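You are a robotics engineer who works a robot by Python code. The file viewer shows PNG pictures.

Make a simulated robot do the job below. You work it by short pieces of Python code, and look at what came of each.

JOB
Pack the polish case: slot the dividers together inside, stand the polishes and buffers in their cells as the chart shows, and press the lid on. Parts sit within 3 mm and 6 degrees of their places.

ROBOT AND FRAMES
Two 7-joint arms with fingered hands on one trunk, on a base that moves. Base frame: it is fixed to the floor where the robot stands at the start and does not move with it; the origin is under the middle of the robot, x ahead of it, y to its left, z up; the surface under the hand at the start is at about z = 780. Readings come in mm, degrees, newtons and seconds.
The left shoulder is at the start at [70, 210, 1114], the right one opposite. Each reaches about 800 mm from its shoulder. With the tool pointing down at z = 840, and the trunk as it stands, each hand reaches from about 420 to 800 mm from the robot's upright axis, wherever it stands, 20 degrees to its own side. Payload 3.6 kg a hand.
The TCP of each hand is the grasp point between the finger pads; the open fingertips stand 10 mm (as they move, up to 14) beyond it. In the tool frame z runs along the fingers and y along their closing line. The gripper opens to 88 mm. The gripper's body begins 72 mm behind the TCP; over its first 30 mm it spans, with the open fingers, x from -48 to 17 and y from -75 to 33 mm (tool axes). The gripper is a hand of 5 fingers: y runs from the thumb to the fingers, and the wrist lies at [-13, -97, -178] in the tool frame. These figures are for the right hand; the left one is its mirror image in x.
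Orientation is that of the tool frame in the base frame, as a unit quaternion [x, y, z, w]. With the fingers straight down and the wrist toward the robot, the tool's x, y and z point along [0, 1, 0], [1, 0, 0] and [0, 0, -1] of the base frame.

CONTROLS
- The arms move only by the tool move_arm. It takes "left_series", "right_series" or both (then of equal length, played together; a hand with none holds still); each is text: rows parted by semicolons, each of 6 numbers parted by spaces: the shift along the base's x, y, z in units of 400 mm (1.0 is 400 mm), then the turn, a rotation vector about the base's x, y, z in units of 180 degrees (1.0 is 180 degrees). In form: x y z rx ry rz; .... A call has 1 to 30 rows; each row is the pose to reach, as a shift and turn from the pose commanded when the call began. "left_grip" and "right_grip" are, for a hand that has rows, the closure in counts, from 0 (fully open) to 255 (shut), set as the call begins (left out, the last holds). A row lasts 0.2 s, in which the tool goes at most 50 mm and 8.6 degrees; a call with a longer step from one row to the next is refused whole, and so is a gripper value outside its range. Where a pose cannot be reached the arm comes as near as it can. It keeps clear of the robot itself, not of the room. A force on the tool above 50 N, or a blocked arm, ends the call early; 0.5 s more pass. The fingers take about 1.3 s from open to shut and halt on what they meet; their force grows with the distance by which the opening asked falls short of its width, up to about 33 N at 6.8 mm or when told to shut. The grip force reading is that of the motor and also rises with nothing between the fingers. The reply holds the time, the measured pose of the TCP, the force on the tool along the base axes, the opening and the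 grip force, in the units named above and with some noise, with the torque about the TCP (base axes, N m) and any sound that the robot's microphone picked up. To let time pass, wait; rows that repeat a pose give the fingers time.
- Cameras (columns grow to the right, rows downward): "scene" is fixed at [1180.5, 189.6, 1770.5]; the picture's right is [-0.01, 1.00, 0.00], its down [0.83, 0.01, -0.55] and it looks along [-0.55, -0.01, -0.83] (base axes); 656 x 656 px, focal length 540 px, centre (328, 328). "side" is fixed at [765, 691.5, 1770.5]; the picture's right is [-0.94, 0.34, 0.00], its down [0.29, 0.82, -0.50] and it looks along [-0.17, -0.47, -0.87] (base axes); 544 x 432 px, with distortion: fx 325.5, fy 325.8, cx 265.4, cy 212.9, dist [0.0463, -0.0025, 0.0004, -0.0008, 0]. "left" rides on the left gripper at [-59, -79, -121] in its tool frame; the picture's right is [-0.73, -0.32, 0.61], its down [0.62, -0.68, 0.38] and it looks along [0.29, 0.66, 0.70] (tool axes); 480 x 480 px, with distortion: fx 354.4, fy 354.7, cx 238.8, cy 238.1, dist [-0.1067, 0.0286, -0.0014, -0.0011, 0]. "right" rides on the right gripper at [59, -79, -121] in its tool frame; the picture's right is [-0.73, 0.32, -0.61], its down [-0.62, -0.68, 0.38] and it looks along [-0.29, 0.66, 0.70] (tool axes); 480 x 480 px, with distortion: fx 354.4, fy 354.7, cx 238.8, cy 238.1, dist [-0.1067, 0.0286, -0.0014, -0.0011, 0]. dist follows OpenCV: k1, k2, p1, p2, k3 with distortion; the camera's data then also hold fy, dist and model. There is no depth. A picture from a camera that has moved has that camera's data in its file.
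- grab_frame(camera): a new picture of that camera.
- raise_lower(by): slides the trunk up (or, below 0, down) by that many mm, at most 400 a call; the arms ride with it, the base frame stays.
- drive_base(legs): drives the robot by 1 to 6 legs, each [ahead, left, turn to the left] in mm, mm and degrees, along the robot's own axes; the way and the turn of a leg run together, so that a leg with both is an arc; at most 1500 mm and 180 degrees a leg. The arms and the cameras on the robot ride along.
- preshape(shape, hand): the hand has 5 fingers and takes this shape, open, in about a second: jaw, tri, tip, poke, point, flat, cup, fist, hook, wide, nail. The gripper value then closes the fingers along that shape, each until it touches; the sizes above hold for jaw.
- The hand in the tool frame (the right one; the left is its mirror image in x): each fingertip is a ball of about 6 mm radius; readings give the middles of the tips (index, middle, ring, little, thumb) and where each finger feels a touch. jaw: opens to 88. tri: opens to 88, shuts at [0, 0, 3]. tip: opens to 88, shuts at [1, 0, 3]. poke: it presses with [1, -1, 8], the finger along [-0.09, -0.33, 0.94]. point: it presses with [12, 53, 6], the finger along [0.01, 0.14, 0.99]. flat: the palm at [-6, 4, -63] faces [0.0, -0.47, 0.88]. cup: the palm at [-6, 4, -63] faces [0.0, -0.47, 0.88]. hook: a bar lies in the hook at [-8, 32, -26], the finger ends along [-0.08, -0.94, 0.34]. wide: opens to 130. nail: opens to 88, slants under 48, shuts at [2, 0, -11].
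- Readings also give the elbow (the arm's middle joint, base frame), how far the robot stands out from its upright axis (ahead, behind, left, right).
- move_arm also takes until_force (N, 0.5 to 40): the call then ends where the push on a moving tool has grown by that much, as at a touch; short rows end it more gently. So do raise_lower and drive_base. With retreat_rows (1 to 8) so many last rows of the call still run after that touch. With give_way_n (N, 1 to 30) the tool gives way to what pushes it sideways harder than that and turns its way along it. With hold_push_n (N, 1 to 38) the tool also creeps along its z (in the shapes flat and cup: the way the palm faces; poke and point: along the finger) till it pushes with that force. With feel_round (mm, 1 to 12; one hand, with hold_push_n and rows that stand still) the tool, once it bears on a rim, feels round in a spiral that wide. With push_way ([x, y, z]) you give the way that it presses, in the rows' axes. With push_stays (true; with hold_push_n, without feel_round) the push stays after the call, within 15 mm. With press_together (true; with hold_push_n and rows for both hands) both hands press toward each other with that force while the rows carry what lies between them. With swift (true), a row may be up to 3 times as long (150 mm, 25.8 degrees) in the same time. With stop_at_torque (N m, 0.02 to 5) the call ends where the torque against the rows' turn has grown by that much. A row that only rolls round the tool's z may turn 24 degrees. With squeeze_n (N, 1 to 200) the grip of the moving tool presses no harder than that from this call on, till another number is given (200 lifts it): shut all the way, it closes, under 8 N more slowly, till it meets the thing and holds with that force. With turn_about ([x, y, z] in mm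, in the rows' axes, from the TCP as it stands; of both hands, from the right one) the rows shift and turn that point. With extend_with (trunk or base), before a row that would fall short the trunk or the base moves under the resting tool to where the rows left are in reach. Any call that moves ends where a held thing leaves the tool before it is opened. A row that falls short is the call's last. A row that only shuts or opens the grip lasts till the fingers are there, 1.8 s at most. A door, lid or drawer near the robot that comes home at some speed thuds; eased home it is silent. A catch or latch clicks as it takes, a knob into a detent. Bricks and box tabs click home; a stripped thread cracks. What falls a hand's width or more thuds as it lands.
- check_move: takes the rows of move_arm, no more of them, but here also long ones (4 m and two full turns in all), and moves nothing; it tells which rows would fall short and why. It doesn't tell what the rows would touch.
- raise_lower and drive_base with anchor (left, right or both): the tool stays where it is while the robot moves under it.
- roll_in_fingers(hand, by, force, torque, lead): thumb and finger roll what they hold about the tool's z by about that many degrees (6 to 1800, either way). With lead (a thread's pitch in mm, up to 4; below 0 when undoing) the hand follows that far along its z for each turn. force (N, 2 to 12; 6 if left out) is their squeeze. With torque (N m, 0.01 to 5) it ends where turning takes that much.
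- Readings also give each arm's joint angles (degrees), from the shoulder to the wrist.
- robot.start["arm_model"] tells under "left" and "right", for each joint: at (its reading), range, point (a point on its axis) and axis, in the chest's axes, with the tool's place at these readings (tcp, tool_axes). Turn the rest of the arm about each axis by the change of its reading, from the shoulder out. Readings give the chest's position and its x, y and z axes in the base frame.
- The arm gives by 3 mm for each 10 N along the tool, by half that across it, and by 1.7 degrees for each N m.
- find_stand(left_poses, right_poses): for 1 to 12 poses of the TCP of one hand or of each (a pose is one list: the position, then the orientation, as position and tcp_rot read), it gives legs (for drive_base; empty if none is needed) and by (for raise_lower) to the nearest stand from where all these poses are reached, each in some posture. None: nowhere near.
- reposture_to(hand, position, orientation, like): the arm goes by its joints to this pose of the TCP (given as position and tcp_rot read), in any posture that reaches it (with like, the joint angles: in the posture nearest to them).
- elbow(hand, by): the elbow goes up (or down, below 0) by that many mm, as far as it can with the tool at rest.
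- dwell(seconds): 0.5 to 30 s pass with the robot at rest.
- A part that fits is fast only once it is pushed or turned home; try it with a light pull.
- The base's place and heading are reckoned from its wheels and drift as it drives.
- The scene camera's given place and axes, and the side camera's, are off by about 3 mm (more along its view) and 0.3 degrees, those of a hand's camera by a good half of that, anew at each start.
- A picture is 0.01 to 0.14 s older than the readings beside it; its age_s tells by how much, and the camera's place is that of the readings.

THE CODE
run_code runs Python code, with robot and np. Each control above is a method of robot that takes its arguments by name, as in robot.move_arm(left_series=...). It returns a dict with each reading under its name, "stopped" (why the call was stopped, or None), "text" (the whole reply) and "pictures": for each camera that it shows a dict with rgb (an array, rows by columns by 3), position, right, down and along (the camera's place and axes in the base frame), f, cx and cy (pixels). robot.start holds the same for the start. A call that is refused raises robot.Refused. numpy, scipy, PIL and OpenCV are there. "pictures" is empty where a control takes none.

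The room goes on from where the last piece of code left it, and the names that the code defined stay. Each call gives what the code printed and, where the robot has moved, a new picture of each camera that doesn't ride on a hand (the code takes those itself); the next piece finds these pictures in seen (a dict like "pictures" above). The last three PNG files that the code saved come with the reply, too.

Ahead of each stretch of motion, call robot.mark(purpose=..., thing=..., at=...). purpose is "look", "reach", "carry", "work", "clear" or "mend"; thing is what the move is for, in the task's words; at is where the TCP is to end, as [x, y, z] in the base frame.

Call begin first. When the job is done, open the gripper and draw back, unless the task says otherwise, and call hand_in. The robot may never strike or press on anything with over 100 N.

Request:
begin()

```text
The code runs in /workdir/runs/start0.
clock: 0.0
left_position: [363.3, 404.9, 1116.0]
left_tcp_rot: [0.707, 0.707, -0.001, 0.0]
left_ft_force: [-0.8, 0.4, -0.1]
left_torque: [-0.01, 0.01, 0.0]
left_gripper_width: 87.6
left_grasp_force: 0.1
left_shape: jaw
left_fingertips: [[-5.0, 48.9, 1.8], [9.0, 50.1, 2.7], [22.8, 50.4, -0.2], [36.7, 48.0, -16.0], [-0.2, -50.2, 1.3]]
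left_joint angles: [46.5, 119.4, -23.5, 123.1, 109.4, -64.8, 20.2]
left_elbow: [-15.1, 481.5, 1229.8]
right_position: [548.5, 6.5, 991.1]
right_tcp_rot: [0.707, 0.707, -0.001, 0.0]
right_ft_force: [0.4, 0.3, -0.1]
right_torque: [0.03, -0.01, 0.0]
right_gripper_width: 87.7
right_grasp_force: 0.0
right_shape: jaw
right_fingertips: [[4.9, 48.6, 2.1], [-9.2, 49.5, 2.3], [-23.2, 50.1, -0.1], [-35.4, 48.0, -16.5], [-0.5, -49.8, 1.4]]
right_joint angles: [102.6, 19.7, -95.2, 98.8, 64.9, -80.9, 82.2]
right_elbow: [360.8, -285.8, 1176.9]
trunk travel left (down, up): [-650.0, 290.0]
robot x, y, heading: [-0.2, -2.5, -0.2]
stands out: [612.0, 267.0, 558.0, 343.0]
chest position: [2.3, 0.9, 1114.3]
chest axes: [[1.0, 0.0, -0.002], [0.0, 1.0, -0.0013], [0.002, 0.0013, 1.0]]
at 0 s; pictures: scene, side
```

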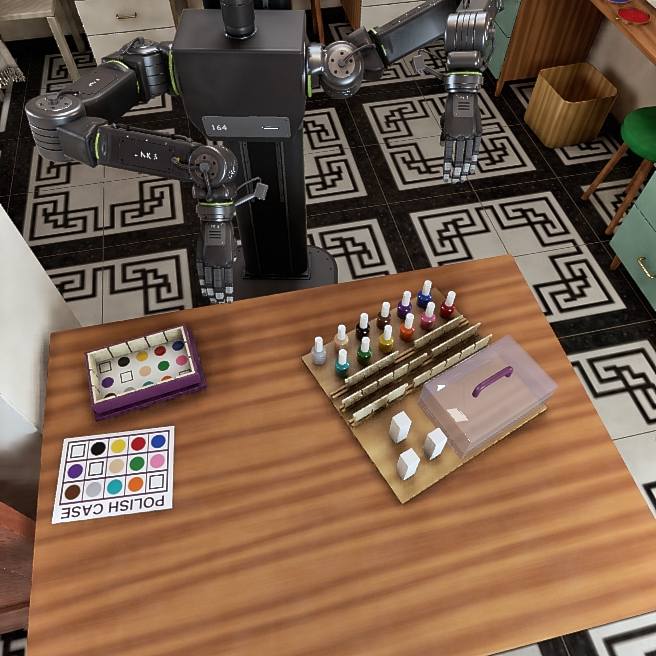

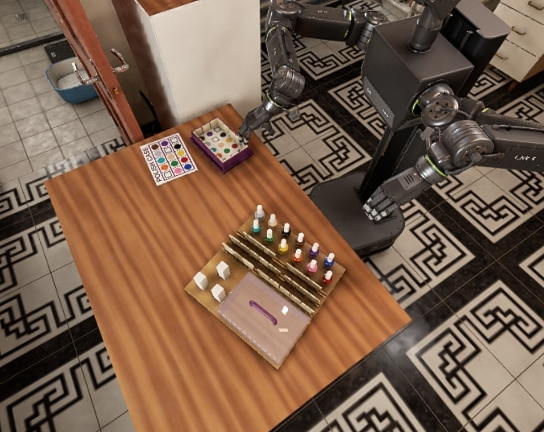

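```python
from PIL import Image
import cv2, os, json
print(robot.start.keys())
print(robot.start['arm_model'])
P0=robot.start['pictures']
for k,v in P0.items(): print(k,{a:(b if a!='rgb' else b.shape) for a,b in v.items()})
def crop(p,box,s,name):
    im=Image.fromarray(p['rgb'] if isinstance(p,dict) else p).crop(box)
    im=im.resize((int(im.width*s),int(im.height*s)),Image.LANCZOS); im.save(name); return im
crop(P0['scene'],(40,305,220,535),5,'a.png')
crop(P0['scene'],(290,265,570,510),4.5,'b.png')
r=robot.grab_frame(camera='right'); l=robot.grab_frame(camera='left')
print(r.keys())
Image.fromarray(np.hstack([l['pictures']['left']['rgb'],r['pictures']['right']['rgb']])).save('c.png')
```

```text
dict_keys(['stopped', 'text', 'clock', 'left_position', 'left_tcp_rot', 'left_ft_force', 'left_torque', 'left_gripper_width', 'left_grasp_force', 'left_shape', 'left_fingertips', 'left_joint angles', 'left_elbow', 'right_position', 'right_tcp_rot', 'right_ft_force', 'right_torque', 'right_gripper_width', 'right_grasp_force', 'right_shape', 'right_fingertips', 'right_joint angles', 'right_elbow', 'trunk travel left (down, up)', 'robot x, y, heading', 'stands out', 'chest position', 'chest axes', 'pictures', 'arm_model'])
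{'left': {'at': [46.49, 119.37, -23.46, 123.15, 109.35, -64.85, 20.24], 'range': [[-66.0, 170.0], [-23.0, 147.0], [-147.0, 147.0], [2.0, 144.0], [-164.0, 164.0], [-81.0, 81.0], [-172.0, 172.0]], 'point': [[67.7, 140.9, 0.5], [67.7, 208.8, 0.6], [34.9, 289.0, 31.7], [-15.9, 481.7, 116.8], [76.4, 476.8, 148.0], [261.3, 414.8, 182.5], [294.5, 414.8, 138.7]], 'axis': [[0.0, -1.0, -0.0013], [0.687, -0.001, 0.7267], [0.3564, -0.871, -0.3381], [0.3075, 0.451, -0.8379], [-0.9336, 0.3133, -0.174], [-0.2755, -0.938, -0.2105], [-0.6042, -0.0014, 0.7968]], 'slides': [False, False, False, False, False, False, False], 'tcp': [358.7, 402.5, 4.9], 'tool_axes': [[-0.0001, 1.0, 0.0016], [1.0, 0.0001, 0.003], [0.003, 0.0016, -1.0]]}, 'right': {'at': [102.58, 19.72, -95.15, 98.82, 64.87, -80.88, 82.21], 'range': [[-66.0, 170.0], [-23.0, 147.0], [-147.0, 147.0], [2.0, 144.0], [-164.0, 164.0], [-81.0, 81.0], [-172.0, 172.0]], 'point': [[67.7, -143.9, 0.1], [67.7, -211.8, 0.0], [152.2, -242.9, 19.0], [359.6, -288.1, 63.0], [406.4, -202.5, 64.7], [446.6, -8.8, 56.0], [479.8, -8.7, 12.2]], 'axis': [[0.0, -1.0, -0.0013], [0.2198, 0.0013, -0.9755], [0.9183, -0.3378, 0.2064], [-0.1893, 0.0832, 0.9784], [0.2027, 0.9782, -0.044], [0.7895, -0.1367, 0.5984], [0.6042, 0.001, -0.7969]], 'slides': [False, False, False, False, False, False, False], 'tcp': [544.0, 4.1, -121.5], 'tool_axes': [[0.0004, 1.0, 0.0015], [1.0, -0.0004, 0.003], [0.003, 0.0015, -1.0]]}}
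scene {'position': array([1180.5,  189.6, 1770.5]), 'right': array([-0.0093,  1.    ,  0.    ]), 'down': array([ 0.8331,  0.0077, -0.5531]), 'along': array([-0.553 , -0.0051, -0.8331]), 'f': 539.5, 'cx': 328.0, 'cy': 328.0, 'age_s': 0.019, 'rgb': (656, 656, 3)}
right {'position': array([ 468.9,   65.2, 1111.1]), 'right': array([ 0.3226, -0.7254,  0.608 ]), 'down': array([-0.6817, -0.6237, -0.3824]), 'along': array([ 0.6567, -0.2911, -0.6957]), 'f': 354.4, 'cx': 238.8, 'cy': 238.1, 'fy': 354.7, 'dist': array([-0.1067,  0.0286, -0.0014, -0.0011,  0.    ]), 'model': 'radial', 'age_s': 0.047, 'rgb': (480, 480, 3)}
left {'position': array([ 282.8,  346.4, 1236.9]), 'right': array([-0.3244, -0.7265, -0.6058]), 'down': array([-0.6814,  0.6237, -0.3831]), 'along': array([ 0.6562,  0.2884, -0.6973]), 'f': 354.4, 'cx': 238.8, 'cy': 238.1, 'fy': 354.7, 'dist': array([-0.1067,  0.0286, -0.0014, -0.0011,  0.    ]), 'model': 'radial', 'age_s': 0.036, 'rgb': (480, 480, 3)}
side {'position': array([ 765. ,  691.5, 1770.5]), 'right': array([-0.9417,  0.3363,  0.    ]), 'down': array([ 0.2913,  0.8156, -0.4999]), 'along': array([-0.1681, -0.4708, -0.8661]), 'f': 325.5, 'cx': 265.4, 'cy': 212.9, 'fy': 325.8, 'dist': array([ 0.0463, -0.0025,  0.0004, -0.0008,  0.    ]), 'model': 'radial', 'age_s': 0.021, 'rgb': (432, 544, 3)}
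dict_keys(['stopped', 'text', 'taken', 'pictures'])
at 0 s; pictures: a.png, b.png, c.png
```

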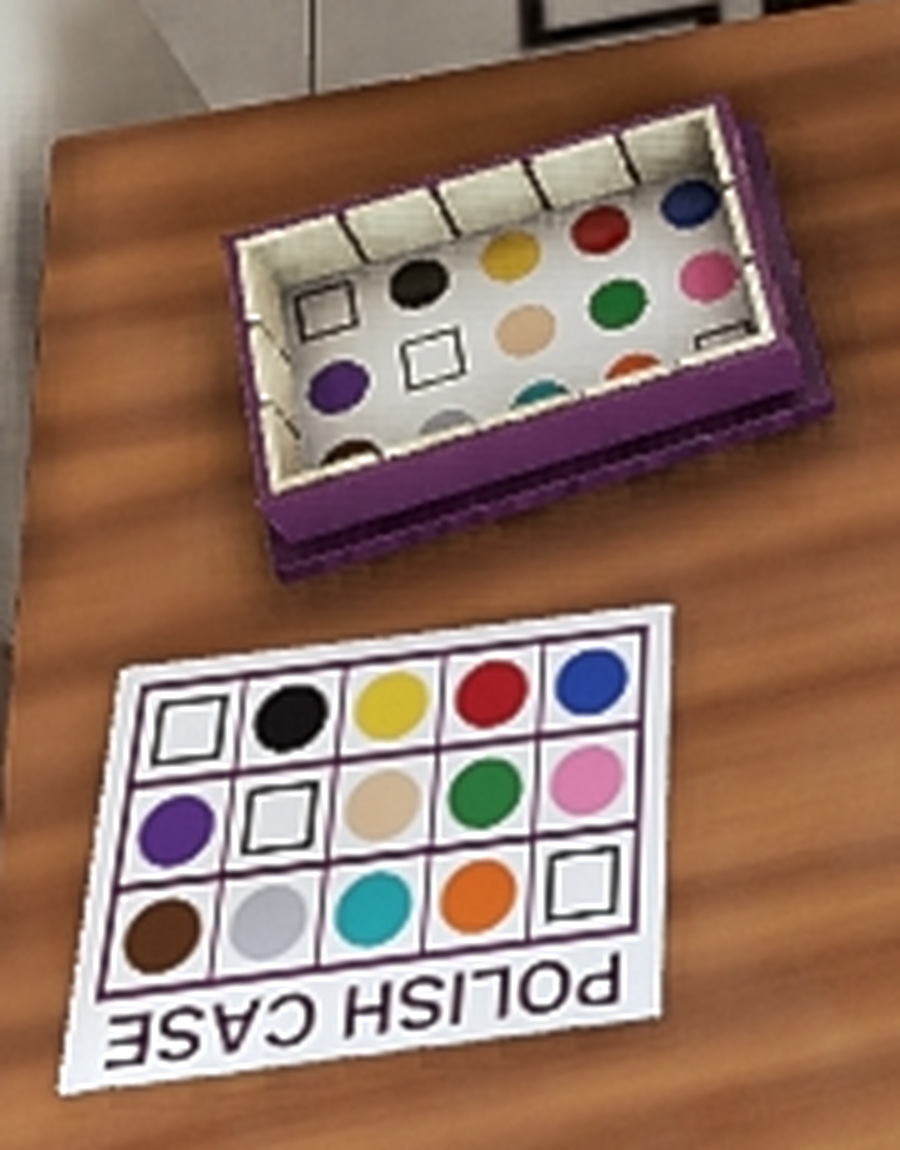

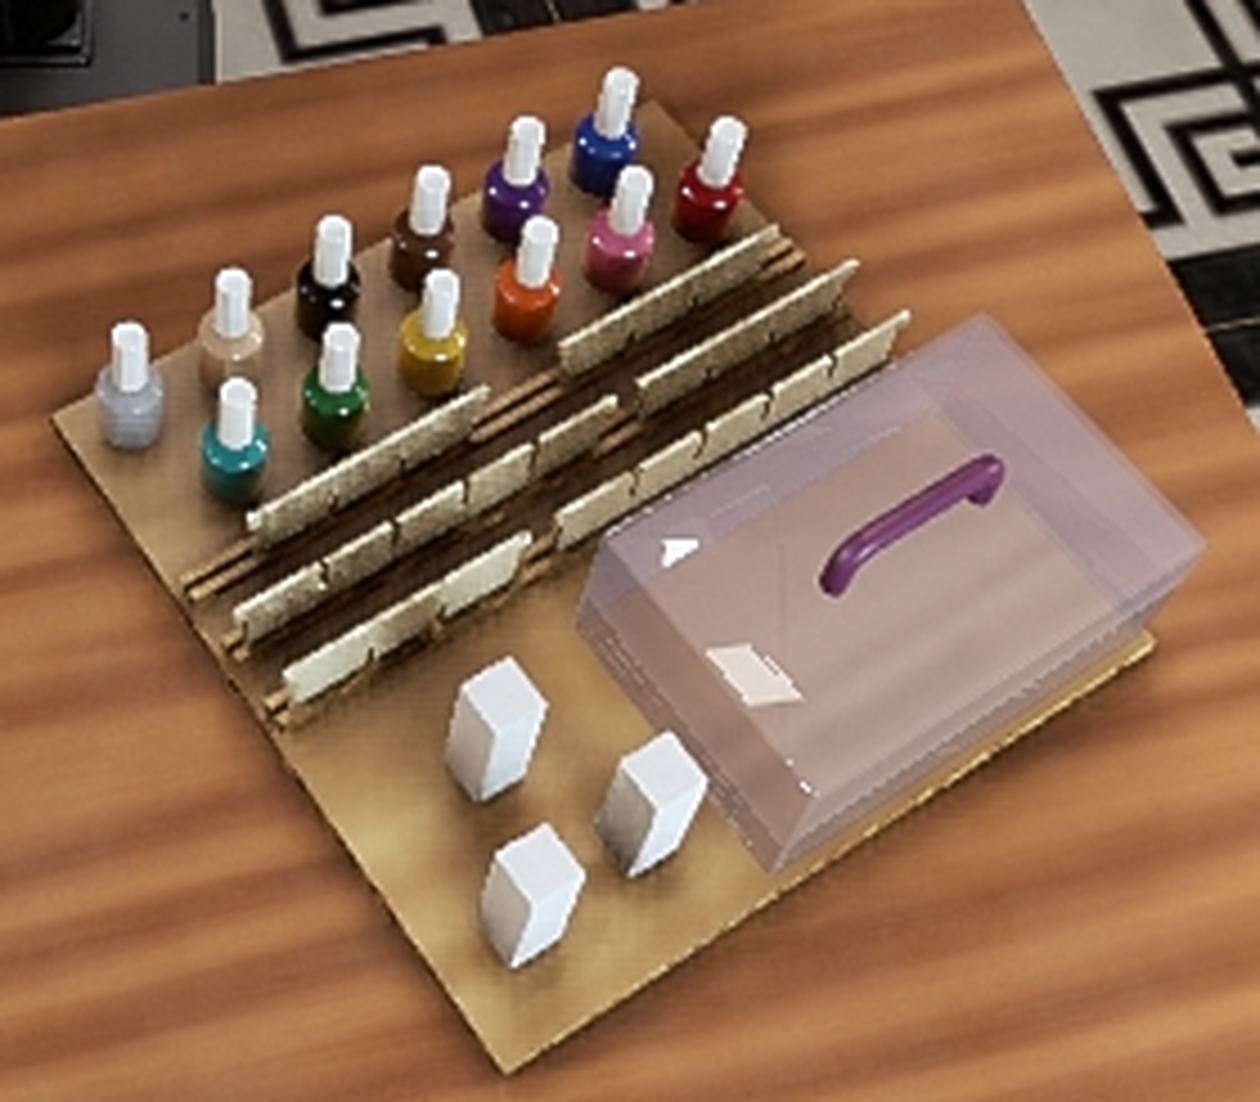

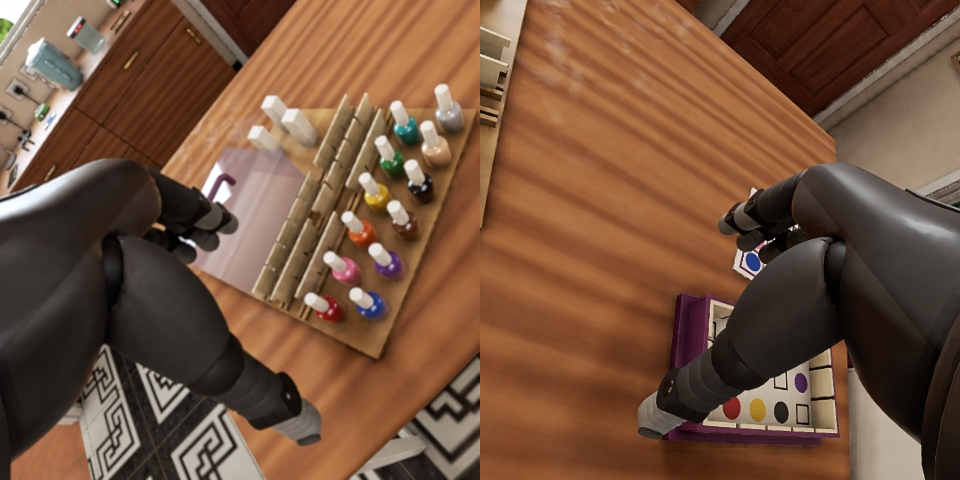

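```python
from scipy.spatial.transform import Rotation as Rot
from scipy.optimize import least_squares
from PIL import ImageDraw
import time
def grab(cam,n=1):
    ps=[robot.grab_frame(camera=cam)['pictures'][cam] for i in range(n)]
    p=dict(ps[-1]); p['rgb']=np.clip(np.mean([q['rgb'].astype(float) for q in ps],0)+.5,0,255).astype(np.uint8)
    p['position']=np.mean([q['position'] for q in ps],0)
    for k in('right','down','along'): p[k]=np.mean([q[k] for q in ps],0)
    p['cam']=cam
    return p
def camR(p):
    M=np.array([p['right'],p['down'],p['along']]); u,s,vt=np.linalg.svd(M); return u@vt
def proj(p,X):
    X=np.asarray(X,float); c=(X-p['position'])@camR(p).T
    x=c[...,0]/c[...,2]; y=c[...,1]/c[...,2]
    d=p.get('dist')
    if d is not None:
        k1,k2,p1,p2,k3=d; r2=x*x+y*y; g=1+k1*r2+k2*r2**2+k3*r2**3
        x,y=x*g+2*p1*x*y+p2*(r2+2*x*x), y*g+p1*(r2+2*y*y)+2*p2*x*y
    return np.stack([p['f']*x+p['cx'],p.get('fy',p['f'])*y+p['cy']],-1)
def ray(p,uv):
    uv=np.asarray(uv,float).reshape(-1,1,2)
    K=np.array([[p['f'],0,p['cx']],[0,p.get('fy',p['f']),p['cy']],[0,0,1]])
    d=p.get('dist'); d=np.zeros(5) if d is None else np.array(d)
    n=cv2.undistortPointsIter(uv,K,d,None,None,(3,50,1e-9)).reshape(-1,2)
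    v=np.c_[n,np.ones(len(n))]@camR(p); v/=np.linalg.norm(v,axis=1)[:,None]
    return v if len(v)>1 else v[0]
def bp(p,uv,z):
    v=ray(p,uv); t=(z-p['position'][2])/v[...,2]
    return p['position']+v*np.asarray(t)[...,None]
def tri(obs):
    A=np.zeros((3,3));b=np.zeros(3)
    for p,uv in obs:
        v=ray(p,uv);M=np.eye(3)-np.outer(v,v);A+=M;b+=M@p['position']
    X=np.linalg.solve(A,b)
    return X,[np.round(proj(p,X)-uv,1) for p,uv in obs]
def zoom(p,box,s,name=None,pts=None,lines=None,grid=0,gam=1):
    x0,y0,x1,y1=box
    W=int((x1-x0)*s);H=int((y1-y0)*s)
    mx,my=np.meshgrid(x0+np.arange(W)/s,y0+np.arange(H)/s)
    im=cv2.remap(p['rgb'],mx.astype('f4'),my.astype('f4'),cv2.INTER_CUBIC)
    if gam!=1: im=(255*(im/255.)**gam).astype(np.uint8)
    im=Image.fromarray(im);d=ImageDraw.Draw(im)
    if grid:
        for x in range(int(np.ceil(x0/grid)*grid),int(x1),grid): d.line([((x-x0)*s,0),((x-x0)*s,8)],fill=(0,255,255)); d.text(((x-x0)*s+2,8),str(x),fill=(0,255,255))
        for y in range(int(np.ceil(y0/grid)*grid),int(y1),grid): d.line([(0,(y-y0)*s),(8,(y-y0)*s)],fill=(0,255,255)); d.text((10,(y-y0)*s-4),str(y),fill=(0,255,255))
    if pts is not None:
        for X in pts:
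            u=(proj(p,X)-[x0,y0])*s; d.ellipse([u[0]-2,u[1]-2,u[0]+2,u[1]+2],outline=(255,0,0))
    if lines is not None:
        for L in lines:
            L=np.asarray(L,float)
            Q=np.concatenate([np.linspace(L[i],L[i+1],8) for i in range(len(L)-1)])
            u=(proj(p,Q)-[x0,y0])*s; d.line([tuple(a) for a in u],fill=(0,255,0),width=1)
    if name: im.save(name)
    return im
S0=grab('scene',8);D0=grab('side',8);L0=grab('left',6);R0=grab('right',6)
zoom(L0,(230,70,480,370),4,'a.png',grid=20)
zoom(D0,(175,195,355,375),6,'b.png',grid=10)
zoom(R0,(170,270,380,460),5,'c.png',grid=20)
```

```text
at 0 s; pictures: a.png, b.png, c.png
```

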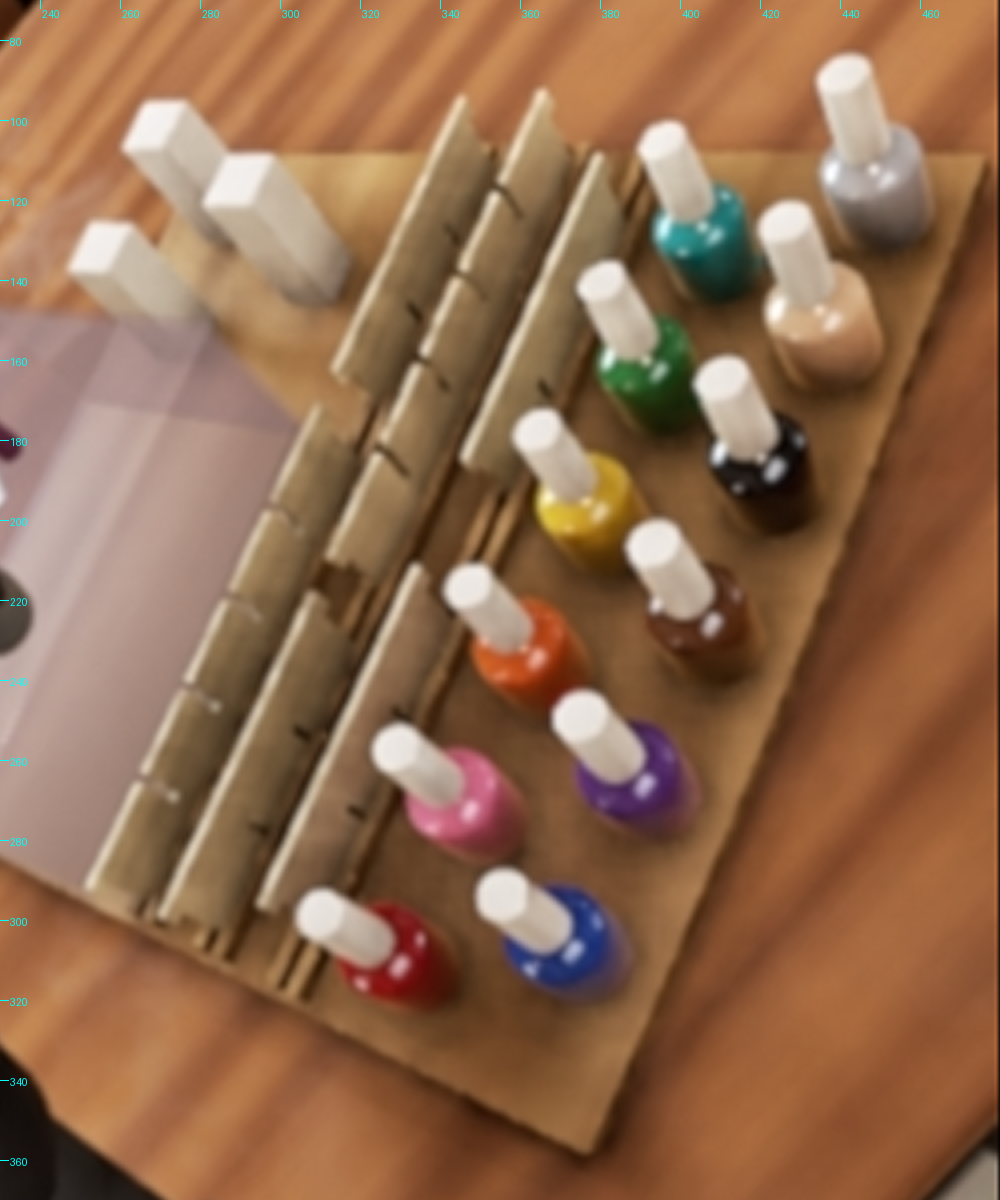

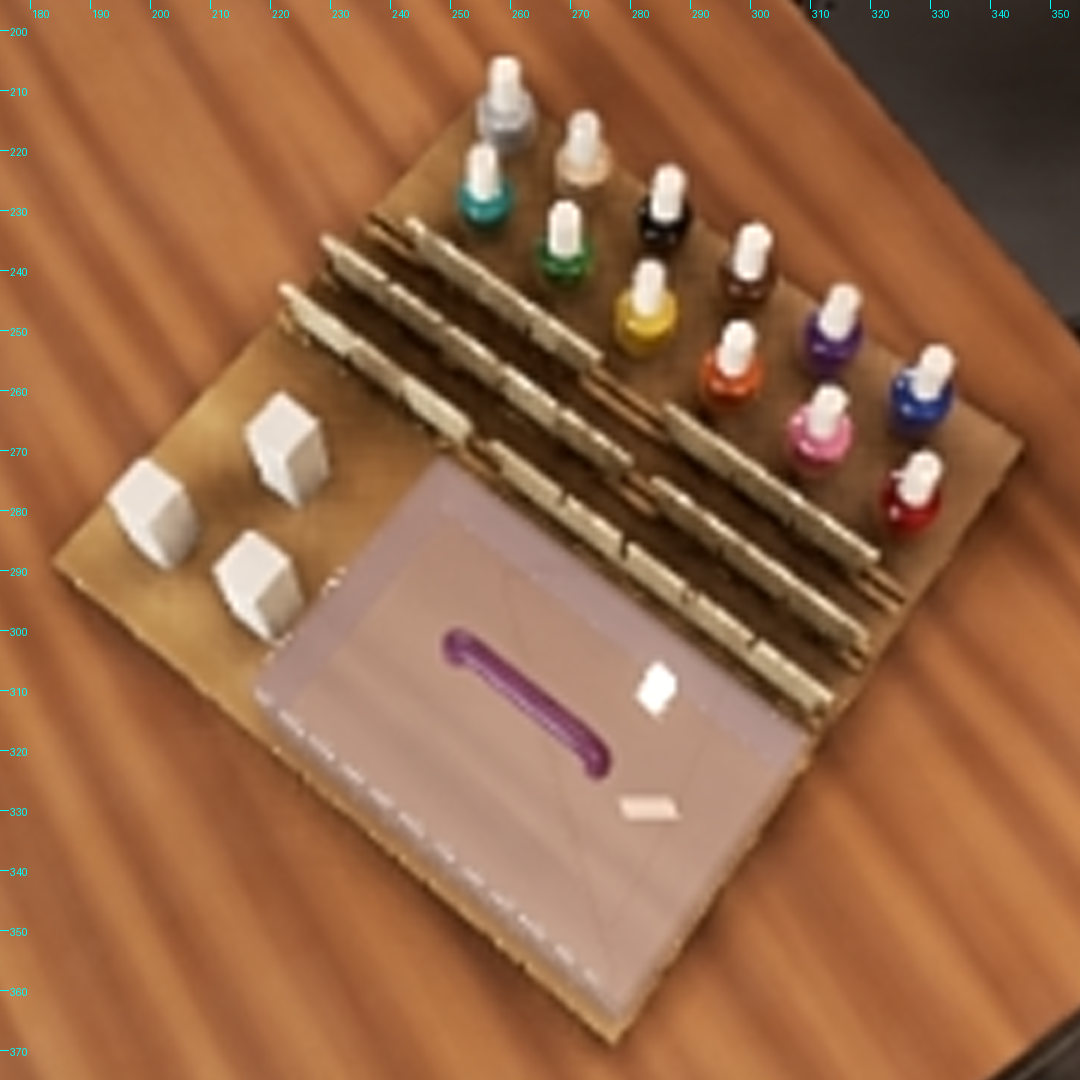

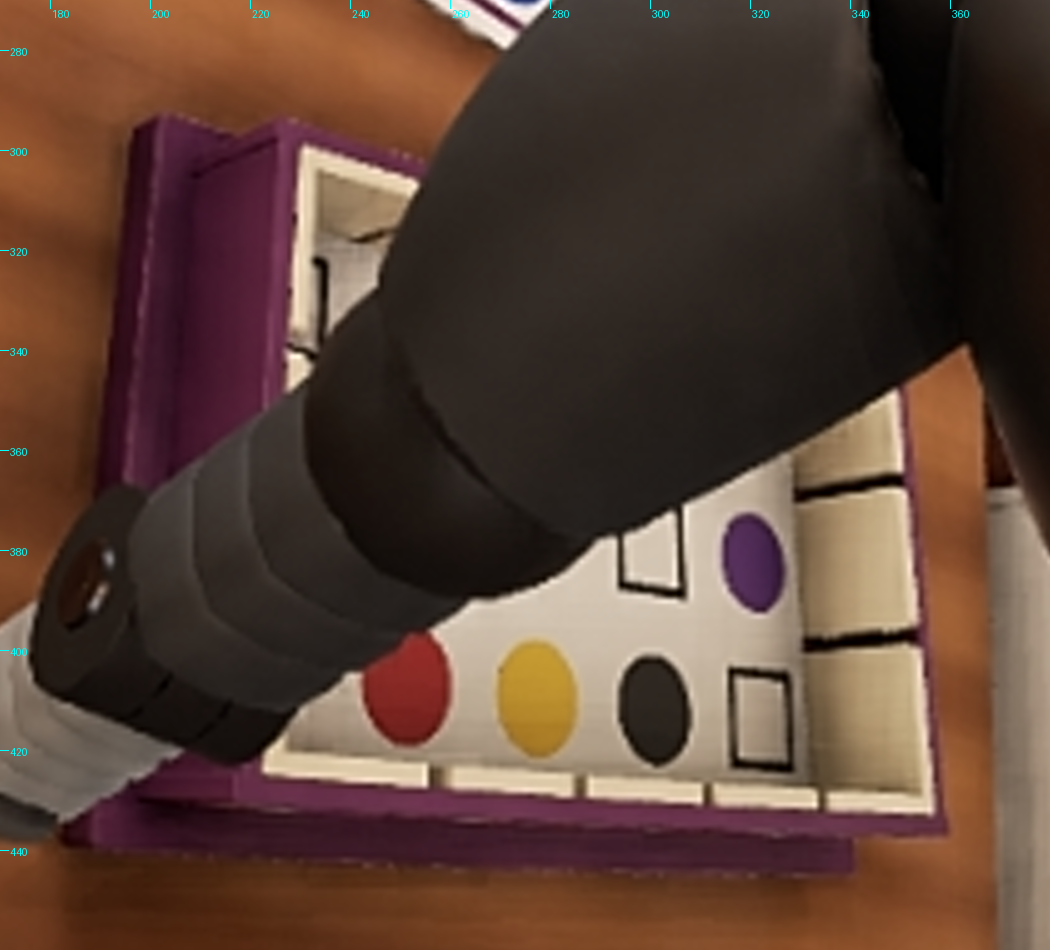

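```python
zoom(S0,(295,270,505,435),6,'a.png',grid=10)
zoom(S0,(75,315,215,430),8,'b.png',grid=10)
zoom(D0,(130,105,270,195),8,'c.png',grid=10)
```

```text
at 0 s; pictures: a.png, b.png, c.png
```

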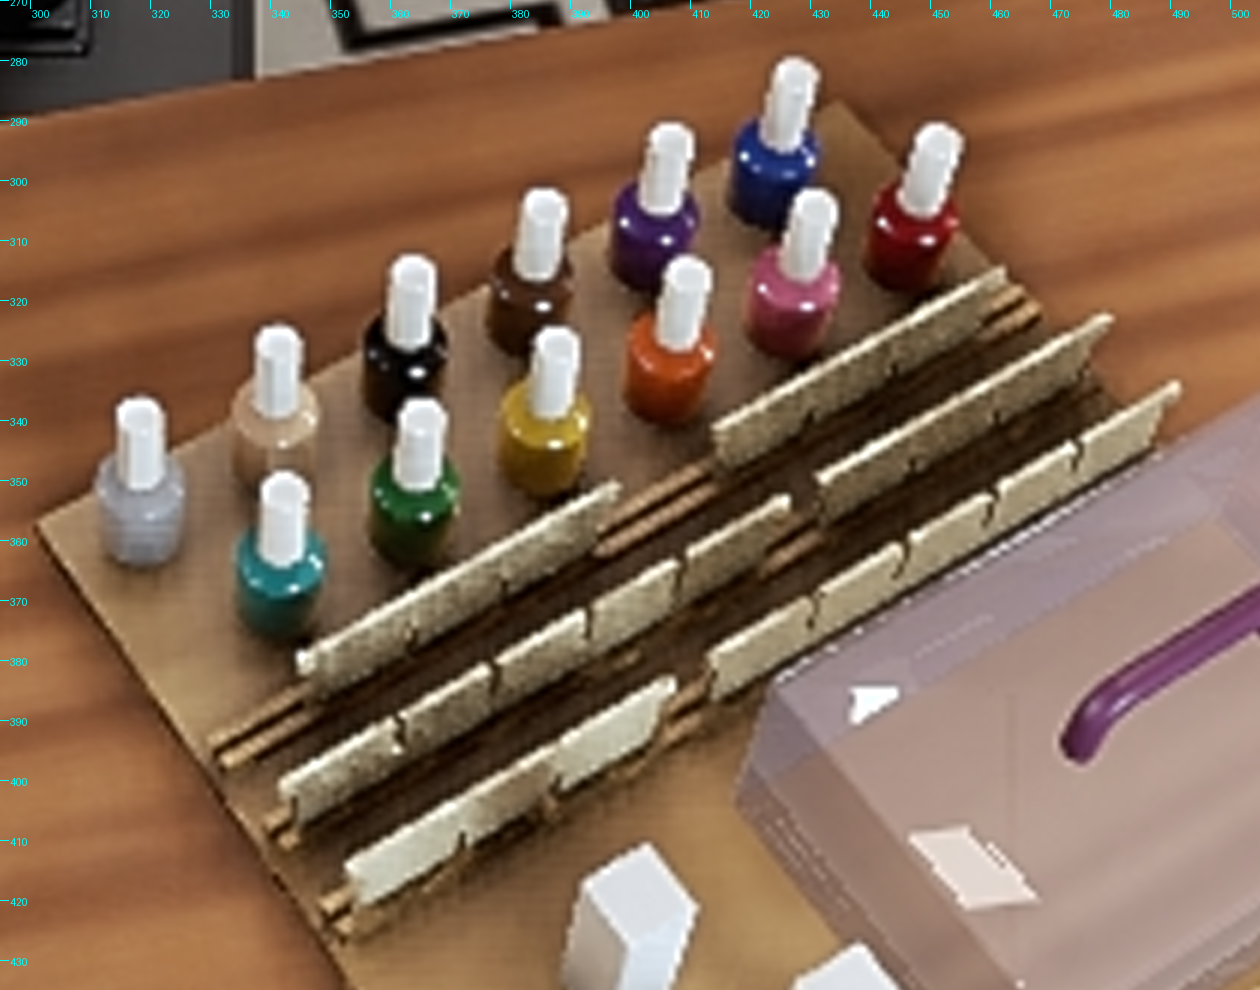

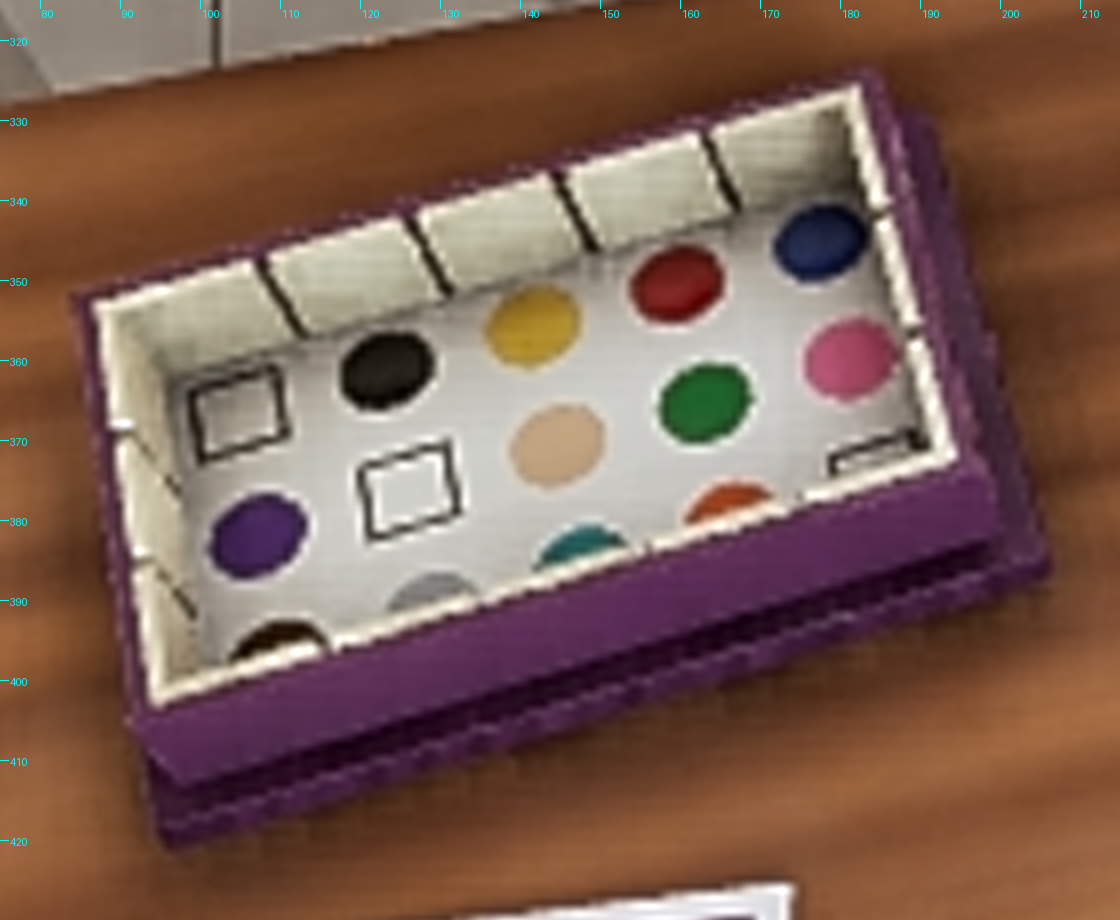

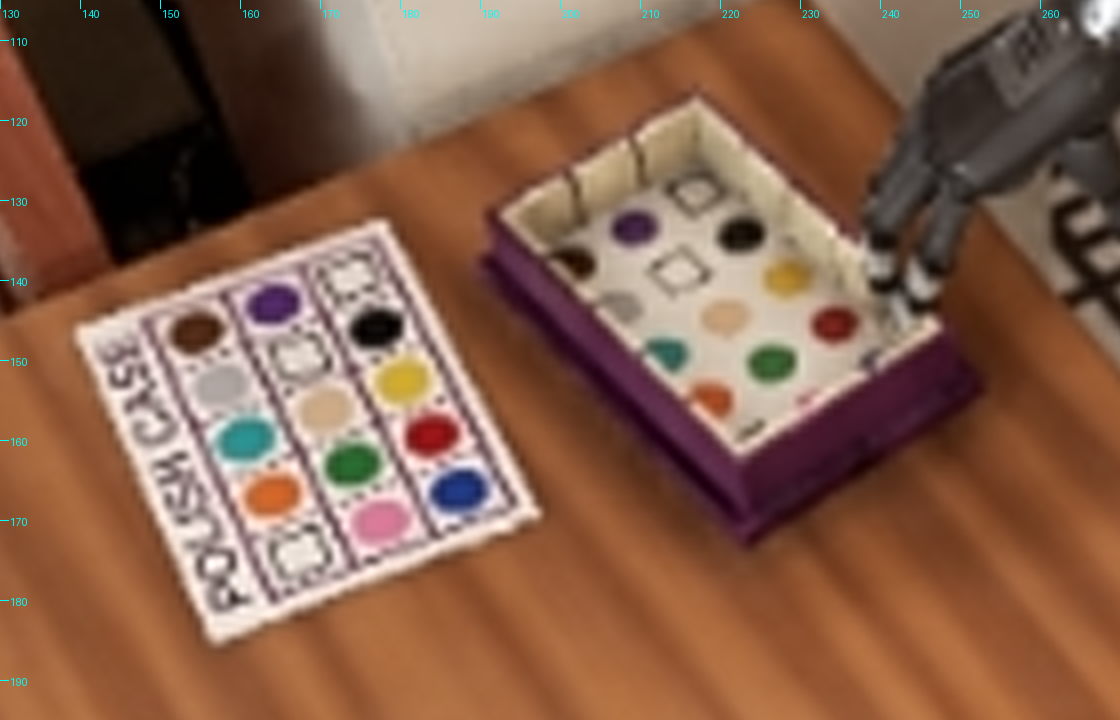

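```python
np.set_printoptions(precision=1,suppress=True,linewidth=160)
def Z(x0,y0,s): return lambda x,y: np.array([x0+x/s,y0+y/s])
sA=Z(295,270,6); sB=Z(75,315,8); dB=Z(175,195,6); dC=Z(130,105,8); lA=Z(230,70,4); rC=Z(170,270,5)
obs={
'silver':[(S0,sA(140,413)),(D0,dB(505,69)),(L0,lA(845,76))],
'nude':[(S0,sA(279,341)),(D0,dB(585,123)),(L0,lA(786,224))],
'black':[(S0,sA(413,271)),(D0,dB(669,178)),(L0,lA(722,379))],
'brown':[(S0,sA(545,204)),(D0,dB(756,236)),(L0,lA(655,544))],
'purple':[(S0,sA(671,138)),(D0,dB(845,297)),(L0,lA(581,714))],
'blue':[(S0,sA(796,74)),(D0,dB(937,359)),(L0,lA(504,894))],
'teal':[(S0,sA(284,488)),(D0,dB(483,156)),(L0,lA(663,142))],
'green':[(S0,sA(422,414)),(D0,dB(566,213)),(L0,lA(602,282))],
'yellow':[(S0,sA(557,342)),(D0,dB(650,272)),(L0,lA(538,430))],
'orange':[(S0,sA(688,271)),(D0,dB(739,333)),(L0,lA(470,586))],
'pink':[(S0,sA(815,204)),(D0,dB(831,398)),(L0,lA(397,748))],
'red':[(S0,sA(940,138)),(D0,dB(926,465)),(L0,lA(321,914))],
'S1a':[(S0,sA(303,656)),(D0,dB(412,219)),(L0,lA(598,153))],
'S1b':[(S0,sA(616,483)),(D0,dB(600,355)),(L0,lA(466,464))],
'S2a':[(S0,sA(716,430)),(D0,dB(668,405)),(L0,lA(417,565))],
'S2b':[(S0,sA(1002,270)),(D0,dB(878,554)),(L0,lA(262,907))],
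'L1a':[(S0,sA(283,781)),(D0,dB(324,237)),(L0,lA(542,90))],
'L1b':[(S0,sA(787,497)),(D0,dB(632,460)),(L0,lA(329,560))],
'S3a':[(S0,sA(820,478)),(D0,dB(655,479)),(L0,lA(312,594))],
'S3b':[(S0,sA(1110,316)),(D0,dB(867,634)),(L0,lA(162,918))],
'S4a':[(S0,sA(348,866)),(D0,dB(283,286)),(L0,lA(461,96))],
'S4b':[(S0,sA(672,680)),(D0,dB(470,427)),(L0,lA(335,372))],
'L2a':[(S0,sA(711,657)),(D0,dB(493,444)),(L0,lA(317,404))],
'L2b':[(S0,sA(1178,385)),(D0,dB(831,697)),(L0,lA(89,887))],
'bd1':[(S0,sA(35,524)),(L0,lA(990,155))],
'bd2':[(S0,sA(838,100)),(D0,dB(1025,441)),(L0,lA(592,1152))],
'c_black':[(S0,sB(388,371)),(D0,dC(741,233)),(R0,rC(655,710))],
'c_yellow':[(S0,sB(533,326)),(D0,dC(787,277)),(R0,rC(537,699))],
'c_red':[(S0,sB(677,284)),(D0,dC(834,324)),(R0,rC(407,686))],
'c_purple':[(S0,sB(258,536)),(D0,dC(633,227)),(R0,rC(753,562))],
'c_sq1':[(S0,sB(239,414)),(D0,dC(697,192)),(R0,rC(761,719))],
'c_nude':[(S0,sB(558,445)),(D0,dC(725,317))],
'c_green':[(S0,sB(705,402)),(D0,dC(772,363))],
'k1':[(S0,sB(95,303)),(D0,dC(697,97)),(R0,rC(935,814))],
'k2':[(S0,sB(860,86)),(D0,dC(941,325))],
'k3':[(S0,sB(957,459)),(D0,dC(739,456)),(R0,rC(303,146))],
'k4':[(S0,sB(153,706)),(D0,dC(500,213))],
}
T={}
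for k,o in obs.items():
    X,e=tri(o);T[k]=X;print(k,X,*e)
```

```text
silver [601.7 166.8 861.1] [ 0.9 -0.5] [-0.7 -0. ] [1.5 0.2]
nude [572.3 213.3 860.8] [ 1.  -0.5] [-0.7  0.1] [ 1.7 -0.1]
black [542.6 259.8 861. ] [ 1.1 -0.7] [-0.8  0.2] [ 2.2 -0.3]
brown [512.8 306.5 860.3] [ 1.1 -0.9] [-0.8  0.3] [ 2.3 -0.2]
purple [483.5 353.1 860.2] [ 1.4 -0.9] [-0.9  0.2] [ 2.6 -0.2]
blue [453.6 399.8 859.7] [ 1.3 -0.9] [-0.7  0.4] [ 2.6 -0.6]
teal [630.6 214.8 861.8] [ 1.1 -0.7] [-0.7  0.2] [ 1.8 -0.4]
green [601.  261.3 861.8] [ 1.3 -0.8] [-0.8  0.2] [ 2.2 -0.4]
yellow [571.7 307.8 861.6] [ 1.2 -0.8] [-0.7  0.3] [ 2.2 -0.6]
orange [541.7 354.4 861.4] [ 1.3 -0.8] [-0.7  0.3] [ 2.4 -0.7]
pink [512.1 401.3 860.7] [ 1.5 -0.9] [-0.7  0.3] [ 2.7 -0.7]
red [482.5 448.2 860.5] [ 1.5 -1. ] [-0.6  0.3] [ 2.7 -0.8]
S1a [675.3 221.6 831.1] [ 1.1 -1.1] [-1.1  0.1] [1.6 0.3]
S1b [606.4 329.4 828. ] [ 1.4 -0.9] [-0.7  0.4] [ 2.4 -0.8]
S2a [584.3 365.5 828.3] [ 1.5 -1.2] [-1.2  0.1] [2.2 0.2]
S2b [514.9 473.2 827.7] [ 1.7 -1.5] [-0.9  0.5] [ 3.  -0.9]
L1a [721.6 215.1 830.8] [ 1.3 -0.5] [-0.8 -0.2] [1.4 0.2]
L1b [611.4 387.8 828.8] [ 1.8 -1.1] [-0.9  0.3] [ 2.6 -0.7]
S3a [604.  400.1 828.7] [ 2. -1.] [-0.9  0.1] [ 2.6 -0.4]
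S3b [535.5 507.6 828.6] [ 1.4 -1.3] [-0.5  0.6] [ 2.5 -1.2]
S4a [750.5 235.6 830.9] [ 1.4 -0.8] [-1.  -0.1] [1.5 0.2]
S4b [682.2 343.4 828.6] [ 1.7 -0.9] [-0.8  0.2] [ 2.1 -0.6]
L2a [674.2 356.5 830. ] [ 1.6 -0.9] [-0.7  0.2] [ 2.1 -0.6]
L2b [564.2 528.  828.9] [ 1.9 -1.4] [-0.7  0.4] [ 2.7 -0.9]
bd1 [600.2 127.2 782.6] [0.3 0.1] [ 0.5 -0.3]
bd2 [403.2 432.8 781. ] [ 1.2 -1. ] [-0.7  0.5] [ 2.6 -0.6]
c_black [ 618.1 -240.4  792.7] [ 1.3 -0.4] [-0.9  0.4] [1.7 3.1]
c_yellow [ 604.4 -204.9  792.6] [ 1.5 -0.3] [-0.8  0.4] [2.  3.3]
c_red [ 590.9 -169.4  791.9] [ 1.5 -0.2] [-0.8  0.2] [1.7 3.4]
c_purple [ 667.6 -262.2  793.2] [ 1.6 -0.2] [-0.8  0.3] [1.8 2.7]
c_sq1 [ 631.6 -275.8  792.5] [ 1.6 -0.3] [-1.   0.2] [1.4 3.2]
c_nude [ 636.1 -197.5  785. ] [-0.1 -0.2] [-0.   0.1]
c_green [ 622.5 -161.8  784.5] [-0.1 -0.2] [-0.1  0.1]
k1 [ 619.  -304.   826.6] [ 1.5 -0.1] [-1.   0.2] [1.5 3.4]
k2 [ 545.7 -125.5  820.4] [-0.3 -0.5] [-0.1  0.3]
k3 [661.4 -77.4 827.5] [ 1.7 -0.6] [-0.9  0.2] [1.5 2.9]
k4 [ 726.1 -269.7  816.3] [-0.2 -0.3] [-0.1  0.2]
at 0 s; pictures: none, as the robot has not moved
```

```python
print('table',bp(S0,[[50,333],[512,255],[656,515],[27,656]],780))
print('cab top',tri([(S0,(0,207)),(D0,(150,14))]))
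print('lid',bp(S0,[[290+982/4.5,265+312/4.5],[290+1205/4.5,265+545/4.5],[290+607/4.5,265+538/4.5]],865))
AM=robot.start['arm_model']
def fk(hand,q):
    m=AM[hand]; R=np.eye(3); t=np.zeros(3); pts=[]
    for i in range(7):
        a=np.array(m['axis'][i]);a/=np.linalg.norm(a); p=np.array(m['point'][i])
        pts.append(R@p+t)
        Ri=Rot.from_rotvec(a*np.radians(q[i]-m['at'][i])).as_matrix()
        t=R@(p-Ri@p)+t; R=R@Ri
    return R@np.array(m['tcp'])+t, R@np.array(m['tool_axes']).T, pts
def Rdown(yaw,pitch=0,roll=0):
    # pitch>0 : fingers lean forward (toward tool +y)
    return (Rot.from_euler('z',yaw,degrees=True)*Rot.from_matrix([[0,1,0],[1,0,0],[0,0,-1]])*Rot.from_euler('x',-pitch,degrees=True)*Rot.from_euler('y',roll,degrees=True)).as_matrix()
def ik(hand,P,R,base=(0,0,0,1114),q0=None,marg=0):
    Rb=Rot.from_euler('z',base[2],degrees=True).as_matrix()
    Pc=Rb.T@(np.array(P)-[base[0],base[1],base[3]]);Rc=Rb.T@R
    rg=np.array(AM[hand]['range']); lo=rg[:,0]+marg; hi=rg[:,1]-marg
    q0=np.clip(AM[hand]['at'] if q0 is None else q0,lo+.1,hi-.1)
    def f(q):
        p,r,_=fk(hand,q)
        return np.r_[p-Pc,Rot.from_matrix(r@Rc.T).as_rotvec()*300,0.002*(q-q0)]
    s=least_squares(f,q0,bounds=(lo,hi),max_nfev=60)
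    return s.x,np.linalg.norm(s.fun[:6]),Rb@fk(hand,s.x)[2][3]+[base[0],base[1],base[3]]
tests=[('L1',(666,301,820),32.6),('L2',(619,442,820),32.6),('S4',(716,290,820),32.6),('S2',(550,420,820),32.6),('red',(482,448,850),32.6),('blue',(453,400,850),32.6),('silver',(600,167,850),32.6),('buf',(860,300,840),32.6),('lid',(700,480,890),32.6),
('caseL',(636,-197,820),21),('caseS1',(656,-250,820),111),('caseS1',(656,-250,820),-69),('caseS4',(616,-143,820),111),('caseS4',(616,-143,820),-69),('cfar',(700,-255,850),21)]
t=time.time()
for hand,base in [('left',(0,0,0,1114)),('left',(100,-60,0,1114)),('right',(100,250,10,1114))]:
    print(hand,base)
    for n,P,y in tests:
        q,e,el=ik(hand,P,Rdown(y),base); print('  ',n,y,round(e,1),q.round(0),el.round(0))
print(time.time()-t)
```

```text
table [[ 541.8 -425.2  780. ]
 [ 306.7  627.   780. ]
 [ 919.6  774.8  780. ]
 [1145.5 -283.3  780. ]]
cab top (array([ 745.5, -173.7, 1330.6]), [array([ 9.7, 13. ]), array([ 0.6, -7.9])])
lid [[591.3 544.4 865. ]
 [706.5 617.2 865. ]
 [705.6 367.7 865. ]]
left (0, 0, 0, 1114)
   L1 32.6 0.0 [ 64.  37. -65.  69.  35. -73.  66.] [ 308.  371. 1010.]
   L2 32.6 0.0 [ 53.  53. -53.  73.  40. -65.  52.] [ 241.  440. 1008.]
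   S4 32.6 0.0 [ 70.  25. -67.  46.  36. -65.  59.] [ 343.  313. 1025.]
   S2 32.6 0.0 [ 41.  63. -47.  96.  38. -70.  63.] [ 185.  474. 1010.]
   red 32.6 0.0 [ 30.  80. -41. 110.  45. -66.  68.] [ 122.  508. 1066.]
   blue 32.6 0.0 [ 28.  82. -41. 121.  41. -72.  78.] [ 117.  509. 1069.]
   silver 32.6 50.0 [-66. 147.  45. 102.  63. -59. 112.] [ 321.  359. 1206.]
   buf 32.6 98.8 [ 78.   9. -58.  11.  32. -46.  45.] [ 371.  232. 1065.]
   lid 32.6 0.0 [ 75.  35. -50.  30.  41. -60.  27.] [ 328.  365. 1063.]
   caseL 21 315.4 [-66. 147.  58. 114.  58. -49. 114.] [ 321.  355. 1211.]
   caseS1 111 438.1 [-66. 147.  62. 107. 103. -67. 172.] [ 321.  354. 1213.]
   caseS1 -69 72.3 [ 77. -23. -90.  19. 102. -42. -36.] [ 332.   62. 1054.]
   caseS4 111 345.6 [-66. 147.  60. 106. 102. -72. 172.] [ 321.  355. 1212.]
   caseS4 -69 0.0 [ 69. -16. -51.  25.  65. -59. -41.] [ 343.  102. 1028.]
   cfar 21 373.8 [-66. 147.  61. 110.  59. -47. 110.] [ 321.  354. 1213.]
left (100, -60, 0, 1114)
   L1 32.6 0.0 [ 45.  56. -50.  97.  33. -77.  67.] [316. 391. 994.]
   L2 32.6 0.0 [ 33.  74. -42.  92.  46. -59.  56.] [ 243.  438. 1039.]
   S4 32.6 0.0 [ 54.  48. -57.  84.  34. -75.  64.] [358. 362. 998.]
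   S2 32.6 0.0 [ 24.  89. -45. 110.  44. -54.  73.] [ 198.  455. 1098.]
   red 32.6 0.0 [ 38. 106. -66. 119.  47. -43.  76.] [ 141.  451. 1168.]
   blue 32.6 0.0 [ 42. 108. -71. 131.  39. -49.  86.] [ 128.  449. 1174.]
   silver 32.6 0.0 [-58. 147.  31. 119.  56. -60. 128.] [ 406.  303. 1235.]
   buf 32.6 18.1 [ 78.  15. -60.  11.  41. -50.  36.] [ 467.  203. 1065.]
   lid 32.6 0.0 [ 57.  60. -44.  66.  49. -66.  34.] [ 322.  404. 1039.]
   caseL 21 0.0 [  86.  -14. -109.   64.   58.  -81.  108.] [ 457.   46. 1086.]
   caseS1 111 361.2 [-66. 147.  61. 110. 106. -71. 172.] [ 421.  294. 1213.]
   caseS1 -69 0.0 [ 65. -10. -67.  49.  65. -57. -18.] [ 442.   67. 1001.]
   caseS4 111 270.9 [-66. 147.  59. 110. 105. -77. 172.] [ 421.  295. 1212.]
   caseS4 -69 0.0 [ 64.  16. -76.  84.  68. -57.  -5.] [444. 204. 991.]
   cfar 21 292.4 [-66. 147.  61. 116.  60. -53. 114.] [ 421.  294. 1213.]
right (100, 250, 10, 1114)
   L1 32.6 0.0 [  86.   30. -106.   96.   51.  -49.   61.] [ 500.  -25. 1088.]
   L2 32.6 0.0 [  84.    6. -104.   83.   50.  -57.   71.] [ 506.  100. 1078.]
   S4 32.6 0.0 [  85.   28. -105.   83.   59.  -44.   49.] [ 502.  -15. 1085.]
   S2 32.6 0.0 [  85.   10. -106.  101.   43.  -66.   84.] [ 509.   79. 1081.]
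   red 32.6 0.0 [  88.    3. -104.  108.   46.  -75.   93.] [ 504.  118. 1098.]
   blue 32.6 0.0 [  88.    9. -106.  121.   42.  -80.   98.] [ 510.   85. 1097.]
   silver 32.6 0.0 [  87.   59. -104.  123.   49.  -52.   56.] [ 424. -161. 1097.]
   buf 32.6 14.8 [ 81.  -2. -90.  11.  96. -43. -13.] [ 493.  145. 1065.]
   lid 32.6 0.0 [ 87.  -4. -96.  54.  66. -55.  45.] [ 493.  158. 1098.]
   caseL 21 0.0 [  90.   91. -111.   88.  106.  -34.  -25.] [ 277. -246. 1103.]
   caseS1 111 60.4 [ 100.   61. -147.   43.  157.  -81. -139.] [ 409. -177. 1117.]
   caseS1 -69 0.0 [  88.   78. -109.   87.   52.  -72.  101.] [ 342. -222. 1101.]
   caseS4 111 0.0 [ 103.   63. -142.   58.  152.  -81. -127.] [ 405. -180. 1127.]
   caseS4 -69 0.0 [ 109.   74. -135.  108.   53.  -81.  123.] [ 359. -212. 1129.]
   cfar 21 0.0 [  84.   78. -101.   59.  124.  -45.  -45.] [ 342. -222. 1099.]
2.621617078781128
at 0 s; pictures: none, as the robot has not moved
```

```python
zoom(S0,(380,325,570,510),6,'a.png',grid=10)
zoom(D0,(100,0,544,330),2.8,'b.png',grid=20,gam=0.6)
zoom(S0,(0,0,420,400),2.8,'c.png',grid=20,gam=0.6)
```

```text
at 0 s; pictures: a.png, b.png, c.png
```

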